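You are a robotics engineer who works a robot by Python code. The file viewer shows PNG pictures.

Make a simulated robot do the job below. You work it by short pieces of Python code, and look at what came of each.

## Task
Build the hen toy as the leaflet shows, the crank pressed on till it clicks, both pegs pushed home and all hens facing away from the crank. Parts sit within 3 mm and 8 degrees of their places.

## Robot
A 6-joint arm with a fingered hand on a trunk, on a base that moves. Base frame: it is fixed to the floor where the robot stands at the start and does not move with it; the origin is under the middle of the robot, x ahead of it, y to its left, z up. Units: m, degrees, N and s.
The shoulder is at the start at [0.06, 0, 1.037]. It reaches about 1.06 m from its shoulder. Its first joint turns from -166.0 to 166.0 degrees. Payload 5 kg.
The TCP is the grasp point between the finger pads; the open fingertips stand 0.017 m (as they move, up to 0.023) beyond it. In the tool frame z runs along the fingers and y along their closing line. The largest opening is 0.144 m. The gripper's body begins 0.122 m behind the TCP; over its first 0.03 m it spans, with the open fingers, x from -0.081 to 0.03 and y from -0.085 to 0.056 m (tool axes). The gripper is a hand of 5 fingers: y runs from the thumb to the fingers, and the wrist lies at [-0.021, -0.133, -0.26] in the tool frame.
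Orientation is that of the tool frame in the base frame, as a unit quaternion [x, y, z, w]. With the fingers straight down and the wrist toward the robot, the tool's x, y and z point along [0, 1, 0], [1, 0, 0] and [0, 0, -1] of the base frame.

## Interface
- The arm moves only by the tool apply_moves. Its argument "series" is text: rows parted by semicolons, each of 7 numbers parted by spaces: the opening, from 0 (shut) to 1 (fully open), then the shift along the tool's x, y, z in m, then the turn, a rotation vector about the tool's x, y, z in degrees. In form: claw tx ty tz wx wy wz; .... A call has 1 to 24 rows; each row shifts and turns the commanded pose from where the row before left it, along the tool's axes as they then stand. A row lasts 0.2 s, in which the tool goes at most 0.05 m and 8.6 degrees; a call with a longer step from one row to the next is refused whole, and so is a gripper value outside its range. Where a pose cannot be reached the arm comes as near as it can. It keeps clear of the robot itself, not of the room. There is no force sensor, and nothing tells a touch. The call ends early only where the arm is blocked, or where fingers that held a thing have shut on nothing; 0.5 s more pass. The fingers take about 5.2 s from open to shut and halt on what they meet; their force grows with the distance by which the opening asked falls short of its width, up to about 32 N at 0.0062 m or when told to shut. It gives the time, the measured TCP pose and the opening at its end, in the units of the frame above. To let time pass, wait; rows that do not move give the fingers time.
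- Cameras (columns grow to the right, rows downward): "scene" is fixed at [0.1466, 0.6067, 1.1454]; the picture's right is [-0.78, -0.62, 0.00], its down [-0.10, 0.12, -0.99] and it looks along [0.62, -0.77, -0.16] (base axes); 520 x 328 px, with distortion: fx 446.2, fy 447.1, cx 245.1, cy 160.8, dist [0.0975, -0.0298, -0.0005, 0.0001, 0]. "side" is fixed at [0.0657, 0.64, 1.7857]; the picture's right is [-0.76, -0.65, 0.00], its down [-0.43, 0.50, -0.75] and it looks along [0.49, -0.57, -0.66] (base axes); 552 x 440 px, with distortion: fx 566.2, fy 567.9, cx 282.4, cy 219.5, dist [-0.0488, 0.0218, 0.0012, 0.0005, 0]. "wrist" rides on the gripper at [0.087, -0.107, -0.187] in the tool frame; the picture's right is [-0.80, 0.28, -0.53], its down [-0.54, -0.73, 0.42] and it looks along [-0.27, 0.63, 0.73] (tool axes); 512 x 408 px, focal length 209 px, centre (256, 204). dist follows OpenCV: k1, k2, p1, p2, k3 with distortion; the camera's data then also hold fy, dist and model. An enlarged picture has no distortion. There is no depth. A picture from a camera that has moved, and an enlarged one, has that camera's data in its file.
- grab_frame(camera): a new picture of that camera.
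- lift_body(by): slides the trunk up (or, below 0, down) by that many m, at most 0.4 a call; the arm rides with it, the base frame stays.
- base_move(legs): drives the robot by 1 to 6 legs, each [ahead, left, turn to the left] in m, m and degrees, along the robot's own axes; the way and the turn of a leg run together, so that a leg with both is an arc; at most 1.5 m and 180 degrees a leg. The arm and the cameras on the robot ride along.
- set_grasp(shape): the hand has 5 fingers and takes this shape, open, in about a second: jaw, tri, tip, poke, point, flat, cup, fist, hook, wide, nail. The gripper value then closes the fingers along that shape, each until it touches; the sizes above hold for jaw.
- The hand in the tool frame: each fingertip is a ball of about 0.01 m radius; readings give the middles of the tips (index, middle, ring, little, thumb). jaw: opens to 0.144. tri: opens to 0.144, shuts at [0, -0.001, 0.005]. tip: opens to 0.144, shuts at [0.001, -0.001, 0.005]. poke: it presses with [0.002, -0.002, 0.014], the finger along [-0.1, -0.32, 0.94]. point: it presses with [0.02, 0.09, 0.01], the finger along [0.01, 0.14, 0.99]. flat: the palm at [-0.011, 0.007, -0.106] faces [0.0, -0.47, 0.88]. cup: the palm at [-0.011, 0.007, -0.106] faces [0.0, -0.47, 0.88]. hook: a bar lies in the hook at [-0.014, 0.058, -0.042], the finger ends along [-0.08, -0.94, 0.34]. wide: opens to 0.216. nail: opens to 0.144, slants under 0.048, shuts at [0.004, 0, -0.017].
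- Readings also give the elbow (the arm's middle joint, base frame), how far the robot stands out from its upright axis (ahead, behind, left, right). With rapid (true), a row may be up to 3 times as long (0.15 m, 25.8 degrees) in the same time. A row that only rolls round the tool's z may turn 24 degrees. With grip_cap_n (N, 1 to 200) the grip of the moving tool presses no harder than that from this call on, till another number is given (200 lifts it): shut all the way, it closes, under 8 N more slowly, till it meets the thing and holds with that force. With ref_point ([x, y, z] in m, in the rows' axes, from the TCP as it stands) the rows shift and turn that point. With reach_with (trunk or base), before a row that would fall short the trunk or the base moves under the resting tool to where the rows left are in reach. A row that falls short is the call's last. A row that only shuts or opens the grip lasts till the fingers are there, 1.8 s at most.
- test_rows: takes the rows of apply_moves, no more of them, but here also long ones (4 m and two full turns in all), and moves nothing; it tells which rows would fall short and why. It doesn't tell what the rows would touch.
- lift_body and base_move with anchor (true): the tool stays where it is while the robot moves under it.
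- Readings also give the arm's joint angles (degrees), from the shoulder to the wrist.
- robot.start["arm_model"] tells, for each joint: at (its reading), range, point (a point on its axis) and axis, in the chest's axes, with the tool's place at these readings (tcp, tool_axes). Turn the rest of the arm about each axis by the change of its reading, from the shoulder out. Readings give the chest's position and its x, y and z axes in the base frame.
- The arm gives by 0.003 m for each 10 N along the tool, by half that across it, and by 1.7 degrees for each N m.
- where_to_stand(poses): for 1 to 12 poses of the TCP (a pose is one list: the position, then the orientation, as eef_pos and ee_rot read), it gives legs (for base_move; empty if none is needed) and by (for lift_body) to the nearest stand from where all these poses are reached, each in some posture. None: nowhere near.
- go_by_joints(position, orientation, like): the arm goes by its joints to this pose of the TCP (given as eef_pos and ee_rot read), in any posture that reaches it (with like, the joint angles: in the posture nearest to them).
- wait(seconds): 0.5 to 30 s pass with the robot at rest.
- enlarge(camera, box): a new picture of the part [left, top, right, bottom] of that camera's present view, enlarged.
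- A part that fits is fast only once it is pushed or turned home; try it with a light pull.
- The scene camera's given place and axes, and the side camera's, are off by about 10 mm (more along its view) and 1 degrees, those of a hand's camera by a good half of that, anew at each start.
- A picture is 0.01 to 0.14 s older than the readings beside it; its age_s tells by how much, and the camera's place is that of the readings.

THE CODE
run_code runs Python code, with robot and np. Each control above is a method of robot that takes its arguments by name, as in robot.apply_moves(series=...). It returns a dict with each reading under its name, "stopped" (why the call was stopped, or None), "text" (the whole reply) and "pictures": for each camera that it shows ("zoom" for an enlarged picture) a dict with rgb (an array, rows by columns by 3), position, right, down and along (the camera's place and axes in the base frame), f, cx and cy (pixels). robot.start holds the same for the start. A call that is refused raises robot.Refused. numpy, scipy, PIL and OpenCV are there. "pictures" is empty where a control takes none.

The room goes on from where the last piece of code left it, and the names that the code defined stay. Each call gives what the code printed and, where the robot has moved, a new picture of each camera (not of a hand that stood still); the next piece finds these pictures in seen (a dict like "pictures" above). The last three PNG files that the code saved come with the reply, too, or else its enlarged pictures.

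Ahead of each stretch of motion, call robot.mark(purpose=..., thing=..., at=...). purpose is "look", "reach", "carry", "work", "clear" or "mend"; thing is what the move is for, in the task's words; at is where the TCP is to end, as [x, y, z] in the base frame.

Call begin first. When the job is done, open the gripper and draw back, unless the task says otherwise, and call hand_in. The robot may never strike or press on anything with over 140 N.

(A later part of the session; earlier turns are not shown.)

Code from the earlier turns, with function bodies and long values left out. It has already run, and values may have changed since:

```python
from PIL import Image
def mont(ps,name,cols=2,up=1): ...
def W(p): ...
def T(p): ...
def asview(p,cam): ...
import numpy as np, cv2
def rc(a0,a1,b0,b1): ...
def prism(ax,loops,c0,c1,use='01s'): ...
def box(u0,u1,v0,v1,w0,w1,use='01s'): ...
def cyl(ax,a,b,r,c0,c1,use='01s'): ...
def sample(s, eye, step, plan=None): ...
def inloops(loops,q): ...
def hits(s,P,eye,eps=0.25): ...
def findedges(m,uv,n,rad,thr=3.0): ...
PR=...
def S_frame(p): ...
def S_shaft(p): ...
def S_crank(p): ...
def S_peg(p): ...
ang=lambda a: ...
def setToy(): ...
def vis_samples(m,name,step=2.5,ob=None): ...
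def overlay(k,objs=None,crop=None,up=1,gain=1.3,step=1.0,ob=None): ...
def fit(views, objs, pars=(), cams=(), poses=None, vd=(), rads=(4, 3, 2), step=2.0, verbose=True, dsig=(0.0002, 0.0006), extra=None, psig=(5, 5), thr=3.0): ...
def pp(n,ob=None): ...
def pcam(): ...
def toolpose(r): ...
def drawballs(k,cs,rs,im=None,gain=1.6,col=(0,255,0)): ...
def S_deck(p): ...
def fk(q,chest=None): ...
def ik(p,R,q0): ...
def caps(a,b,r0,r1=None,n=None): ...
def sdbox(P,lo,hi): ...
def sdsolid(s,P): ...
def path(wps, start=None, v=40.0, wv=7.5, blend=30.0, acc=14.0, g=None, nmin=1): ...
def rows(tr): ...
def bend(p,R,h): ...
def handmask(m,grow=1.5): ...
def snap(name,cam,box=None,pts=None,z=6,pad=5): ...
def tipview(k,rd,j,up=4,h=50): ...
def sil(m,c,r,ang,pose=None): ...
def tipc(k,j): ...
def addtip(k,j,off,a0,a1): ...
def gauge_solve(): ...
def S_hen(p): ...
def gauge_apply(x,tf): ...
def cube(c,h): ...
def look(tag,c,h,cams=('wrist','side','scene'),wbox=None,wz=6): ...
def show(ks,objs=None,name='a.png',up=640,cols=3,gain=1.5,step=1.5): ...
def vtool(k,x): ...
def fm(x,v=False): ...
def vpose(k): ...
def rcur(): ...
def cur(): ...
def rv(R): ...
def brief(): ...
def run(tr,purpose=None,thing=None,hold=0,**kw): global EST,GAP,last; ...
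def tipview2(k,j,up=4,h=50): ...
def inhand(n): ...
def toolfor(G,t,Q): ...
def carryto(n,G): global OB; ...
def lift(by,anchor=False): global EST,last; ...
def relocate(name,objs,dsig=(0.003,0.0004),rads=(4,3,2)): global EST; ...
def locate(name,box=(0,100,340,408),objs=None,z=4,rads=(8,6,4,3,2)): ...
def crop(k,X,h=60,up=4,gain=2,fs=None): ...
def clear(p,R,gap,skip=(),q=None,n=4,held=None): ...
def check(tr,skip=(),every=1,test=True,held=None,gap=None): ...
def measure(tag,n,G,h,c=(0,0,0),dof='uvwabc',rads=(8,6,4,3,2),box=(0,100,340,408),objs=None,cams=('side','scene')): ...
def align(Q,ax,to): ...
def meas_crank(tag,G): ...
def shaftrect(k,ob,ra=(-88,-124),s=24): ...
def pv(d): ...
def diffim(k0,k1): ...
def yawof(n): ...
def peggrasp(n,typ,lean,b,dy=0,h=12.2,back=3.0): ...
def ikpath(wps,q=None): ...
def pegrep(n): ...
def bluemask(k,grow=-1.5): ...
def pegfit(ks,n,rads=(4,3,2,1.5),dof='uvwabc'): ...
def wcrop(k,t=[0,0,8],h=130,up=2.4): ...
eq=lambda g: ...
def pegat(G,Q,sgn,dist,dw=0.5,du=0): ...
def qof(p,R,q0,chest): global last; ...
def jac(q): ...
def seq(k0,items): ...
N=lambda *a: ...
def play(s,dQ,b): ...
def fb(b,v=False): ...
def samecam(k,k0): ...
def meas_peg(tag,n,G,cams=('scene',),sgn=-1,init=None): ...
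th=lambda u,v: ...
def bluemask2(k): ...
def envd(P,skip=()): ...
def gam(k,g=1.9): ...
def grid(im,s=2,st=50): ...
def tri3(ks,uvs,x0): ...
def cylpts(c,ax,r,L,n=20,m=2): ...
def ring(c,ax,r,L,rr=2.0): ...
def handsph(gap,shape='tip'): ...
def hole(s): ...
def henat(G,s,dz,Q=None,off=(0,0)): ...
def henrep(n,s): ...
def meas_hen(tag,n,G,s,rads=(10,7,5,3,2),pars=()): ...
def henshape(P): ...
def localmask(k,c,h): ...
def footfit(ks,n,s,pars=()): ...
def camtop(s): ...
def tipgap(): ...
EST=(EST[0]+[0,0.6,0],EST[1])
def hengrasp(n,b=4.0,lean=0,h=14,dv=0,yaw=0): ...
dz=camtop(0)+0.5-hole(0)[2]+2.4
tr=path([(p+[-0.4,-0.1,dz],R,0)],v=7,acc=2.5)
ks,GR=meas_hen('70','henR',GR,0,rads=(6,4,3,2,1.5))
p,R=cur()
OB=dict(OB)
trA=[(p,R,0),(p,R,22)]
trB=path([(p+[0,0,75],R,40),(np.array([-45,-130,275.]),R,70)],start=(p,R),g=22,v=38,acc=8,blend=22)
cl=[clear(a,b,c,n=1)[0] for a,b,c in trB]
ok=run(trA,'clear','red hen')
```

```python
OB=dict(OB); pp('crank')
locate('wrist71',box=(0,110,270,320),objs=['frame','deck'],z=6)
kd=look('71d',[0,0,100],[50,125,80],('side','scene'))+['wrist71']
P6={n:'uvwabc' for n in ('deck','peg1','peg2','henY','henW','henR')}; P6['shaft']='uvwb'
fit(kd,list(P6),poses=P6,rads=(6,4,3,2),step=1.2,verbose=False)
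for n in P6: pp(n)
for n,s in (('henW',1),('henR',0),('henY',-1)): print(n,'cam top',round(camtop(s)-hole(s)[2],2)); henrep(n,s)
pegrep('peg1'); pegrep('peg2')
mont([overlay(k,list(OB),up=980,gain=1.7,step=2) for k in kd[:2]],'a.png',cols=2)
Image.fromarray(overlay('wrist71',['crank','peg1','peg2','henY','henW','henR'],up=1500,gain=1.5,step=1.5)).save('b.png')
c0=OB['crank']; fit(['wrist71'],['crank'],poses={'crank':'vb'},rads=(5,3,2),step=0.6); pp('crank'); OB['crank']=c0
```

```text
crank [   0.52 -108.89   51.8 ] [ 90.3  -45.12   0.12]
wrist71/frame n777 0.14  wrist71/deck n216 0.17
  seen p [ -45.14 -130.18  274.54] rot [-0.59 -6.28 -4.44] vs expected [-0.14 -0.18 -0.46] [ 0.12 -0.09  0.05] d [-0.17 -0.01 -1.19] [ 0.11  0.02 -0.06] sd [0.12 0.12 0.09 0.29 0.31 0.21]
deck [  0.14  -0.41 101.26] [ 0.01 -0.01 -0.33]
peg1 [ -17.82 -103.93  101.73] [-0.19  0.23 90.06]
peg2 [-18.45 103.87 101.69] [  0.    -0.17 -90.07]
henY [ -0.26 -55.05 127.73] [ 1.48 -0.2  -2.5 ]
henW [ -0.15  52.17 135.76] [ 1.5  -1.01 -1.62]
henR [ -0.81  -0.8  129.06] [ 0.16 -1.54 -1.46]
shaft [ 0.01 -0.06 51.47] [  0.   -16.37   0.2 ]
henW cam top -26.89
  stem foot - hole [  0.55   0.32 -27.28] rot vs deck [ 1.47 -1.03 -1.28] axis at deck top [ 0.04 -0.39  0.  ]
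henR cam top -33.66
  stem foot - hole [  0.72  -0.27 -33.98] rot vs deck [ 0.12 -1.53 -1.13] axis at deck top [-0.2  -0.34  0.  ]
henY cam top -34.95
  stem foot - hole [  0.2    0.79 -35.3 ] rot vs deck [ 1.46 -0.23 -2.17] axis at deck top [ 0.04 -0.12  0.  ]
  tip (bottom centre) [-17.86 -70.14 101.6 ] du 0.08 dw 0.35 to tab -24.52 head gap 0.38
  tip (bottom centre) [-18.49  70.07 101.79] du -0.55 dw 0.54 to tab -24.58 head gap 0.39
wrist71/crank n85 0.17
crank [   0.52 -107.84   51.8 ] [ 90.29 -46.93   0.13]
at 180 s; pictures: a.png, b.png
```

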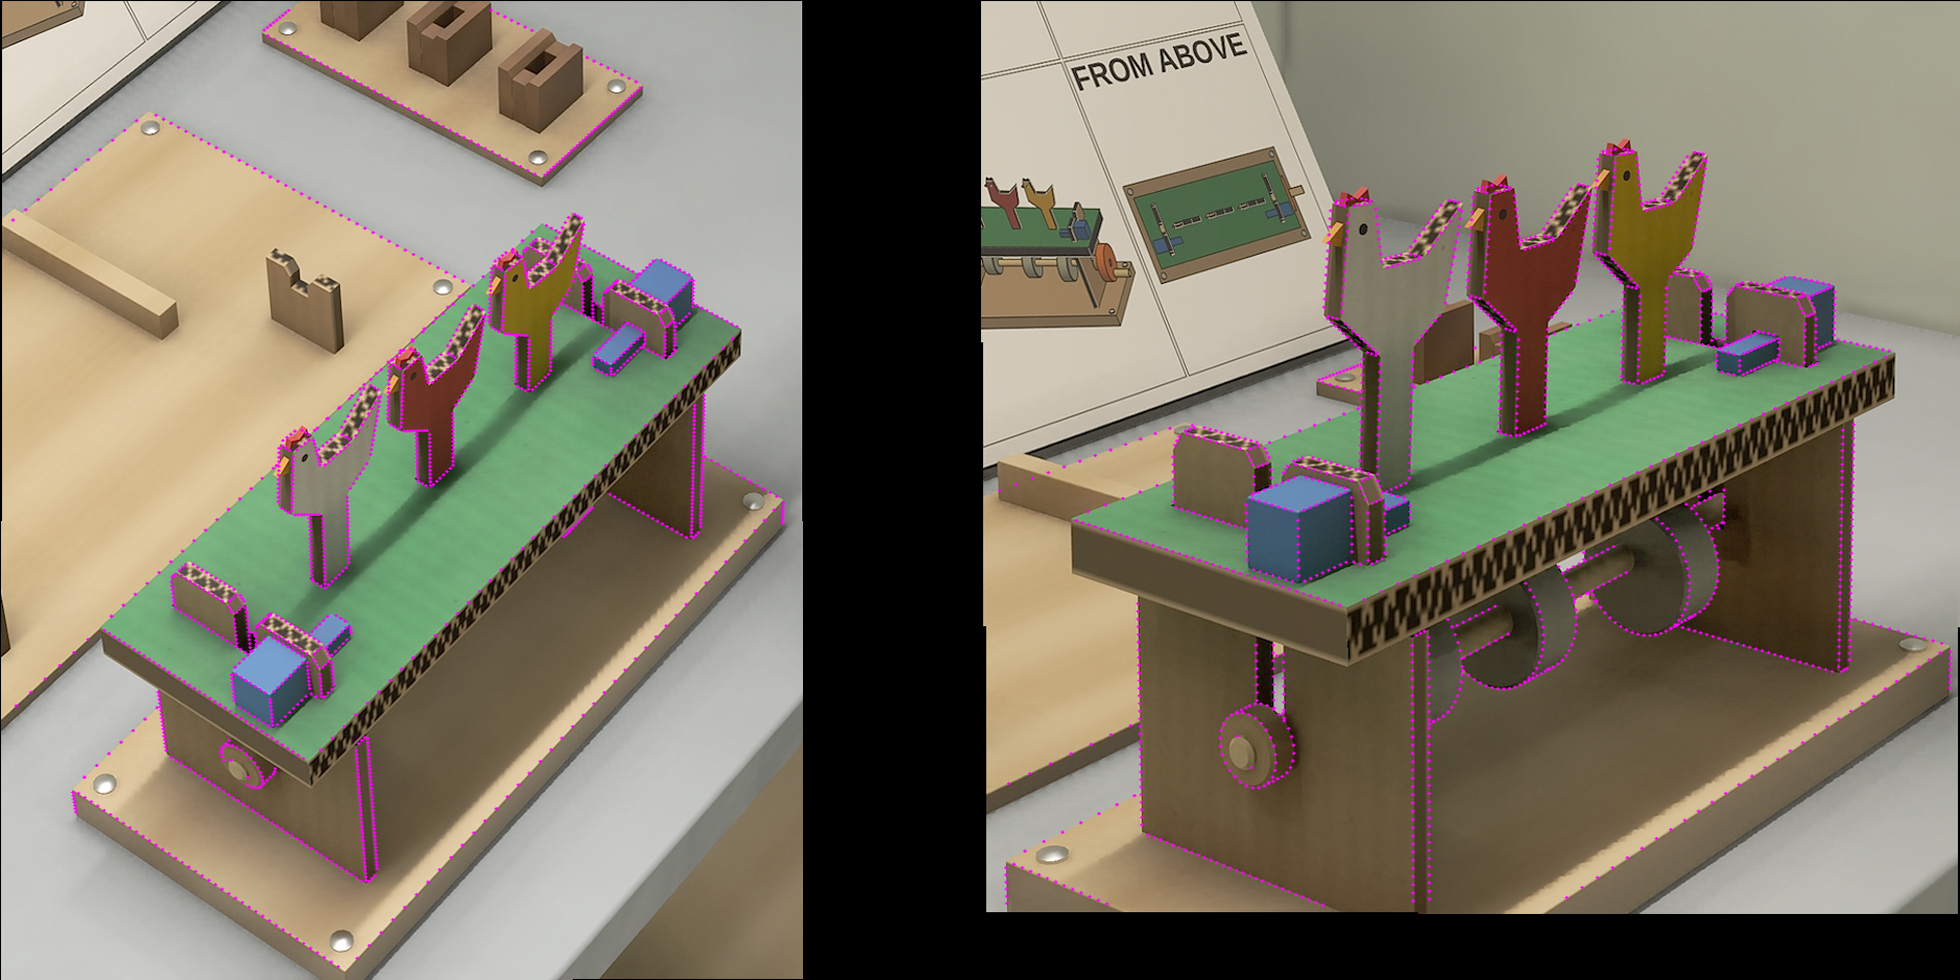

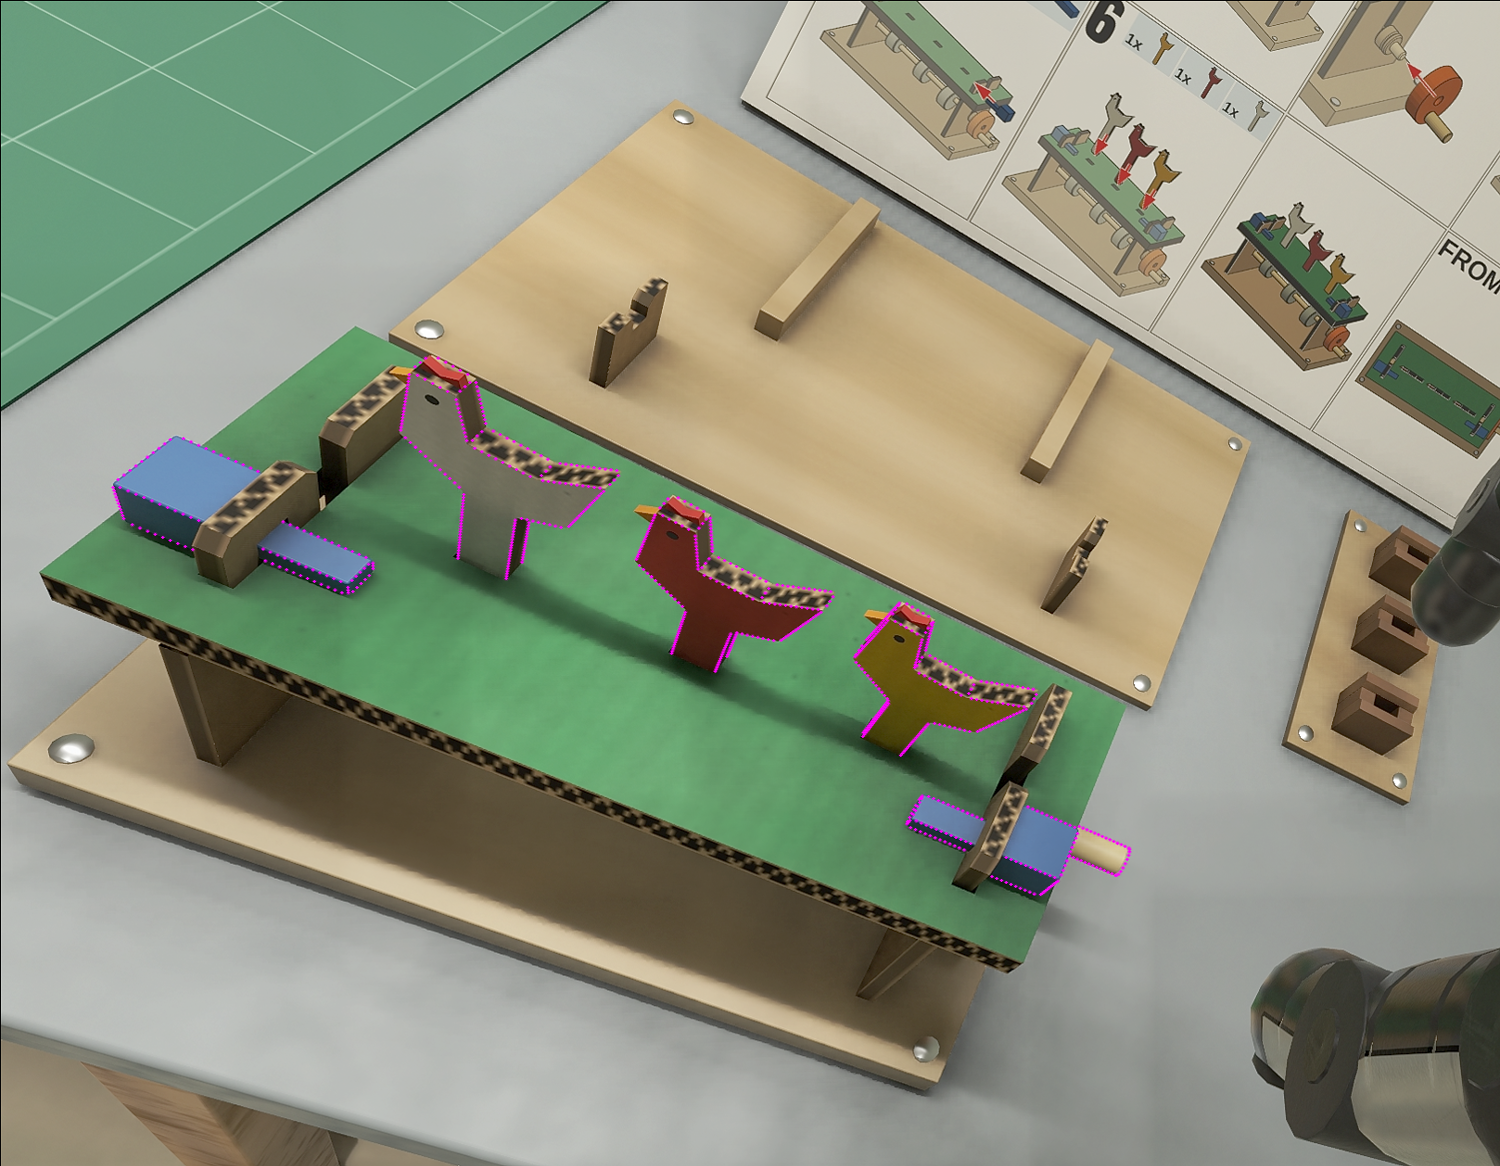

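Request:
hand_in()

```text
Handed in.
```

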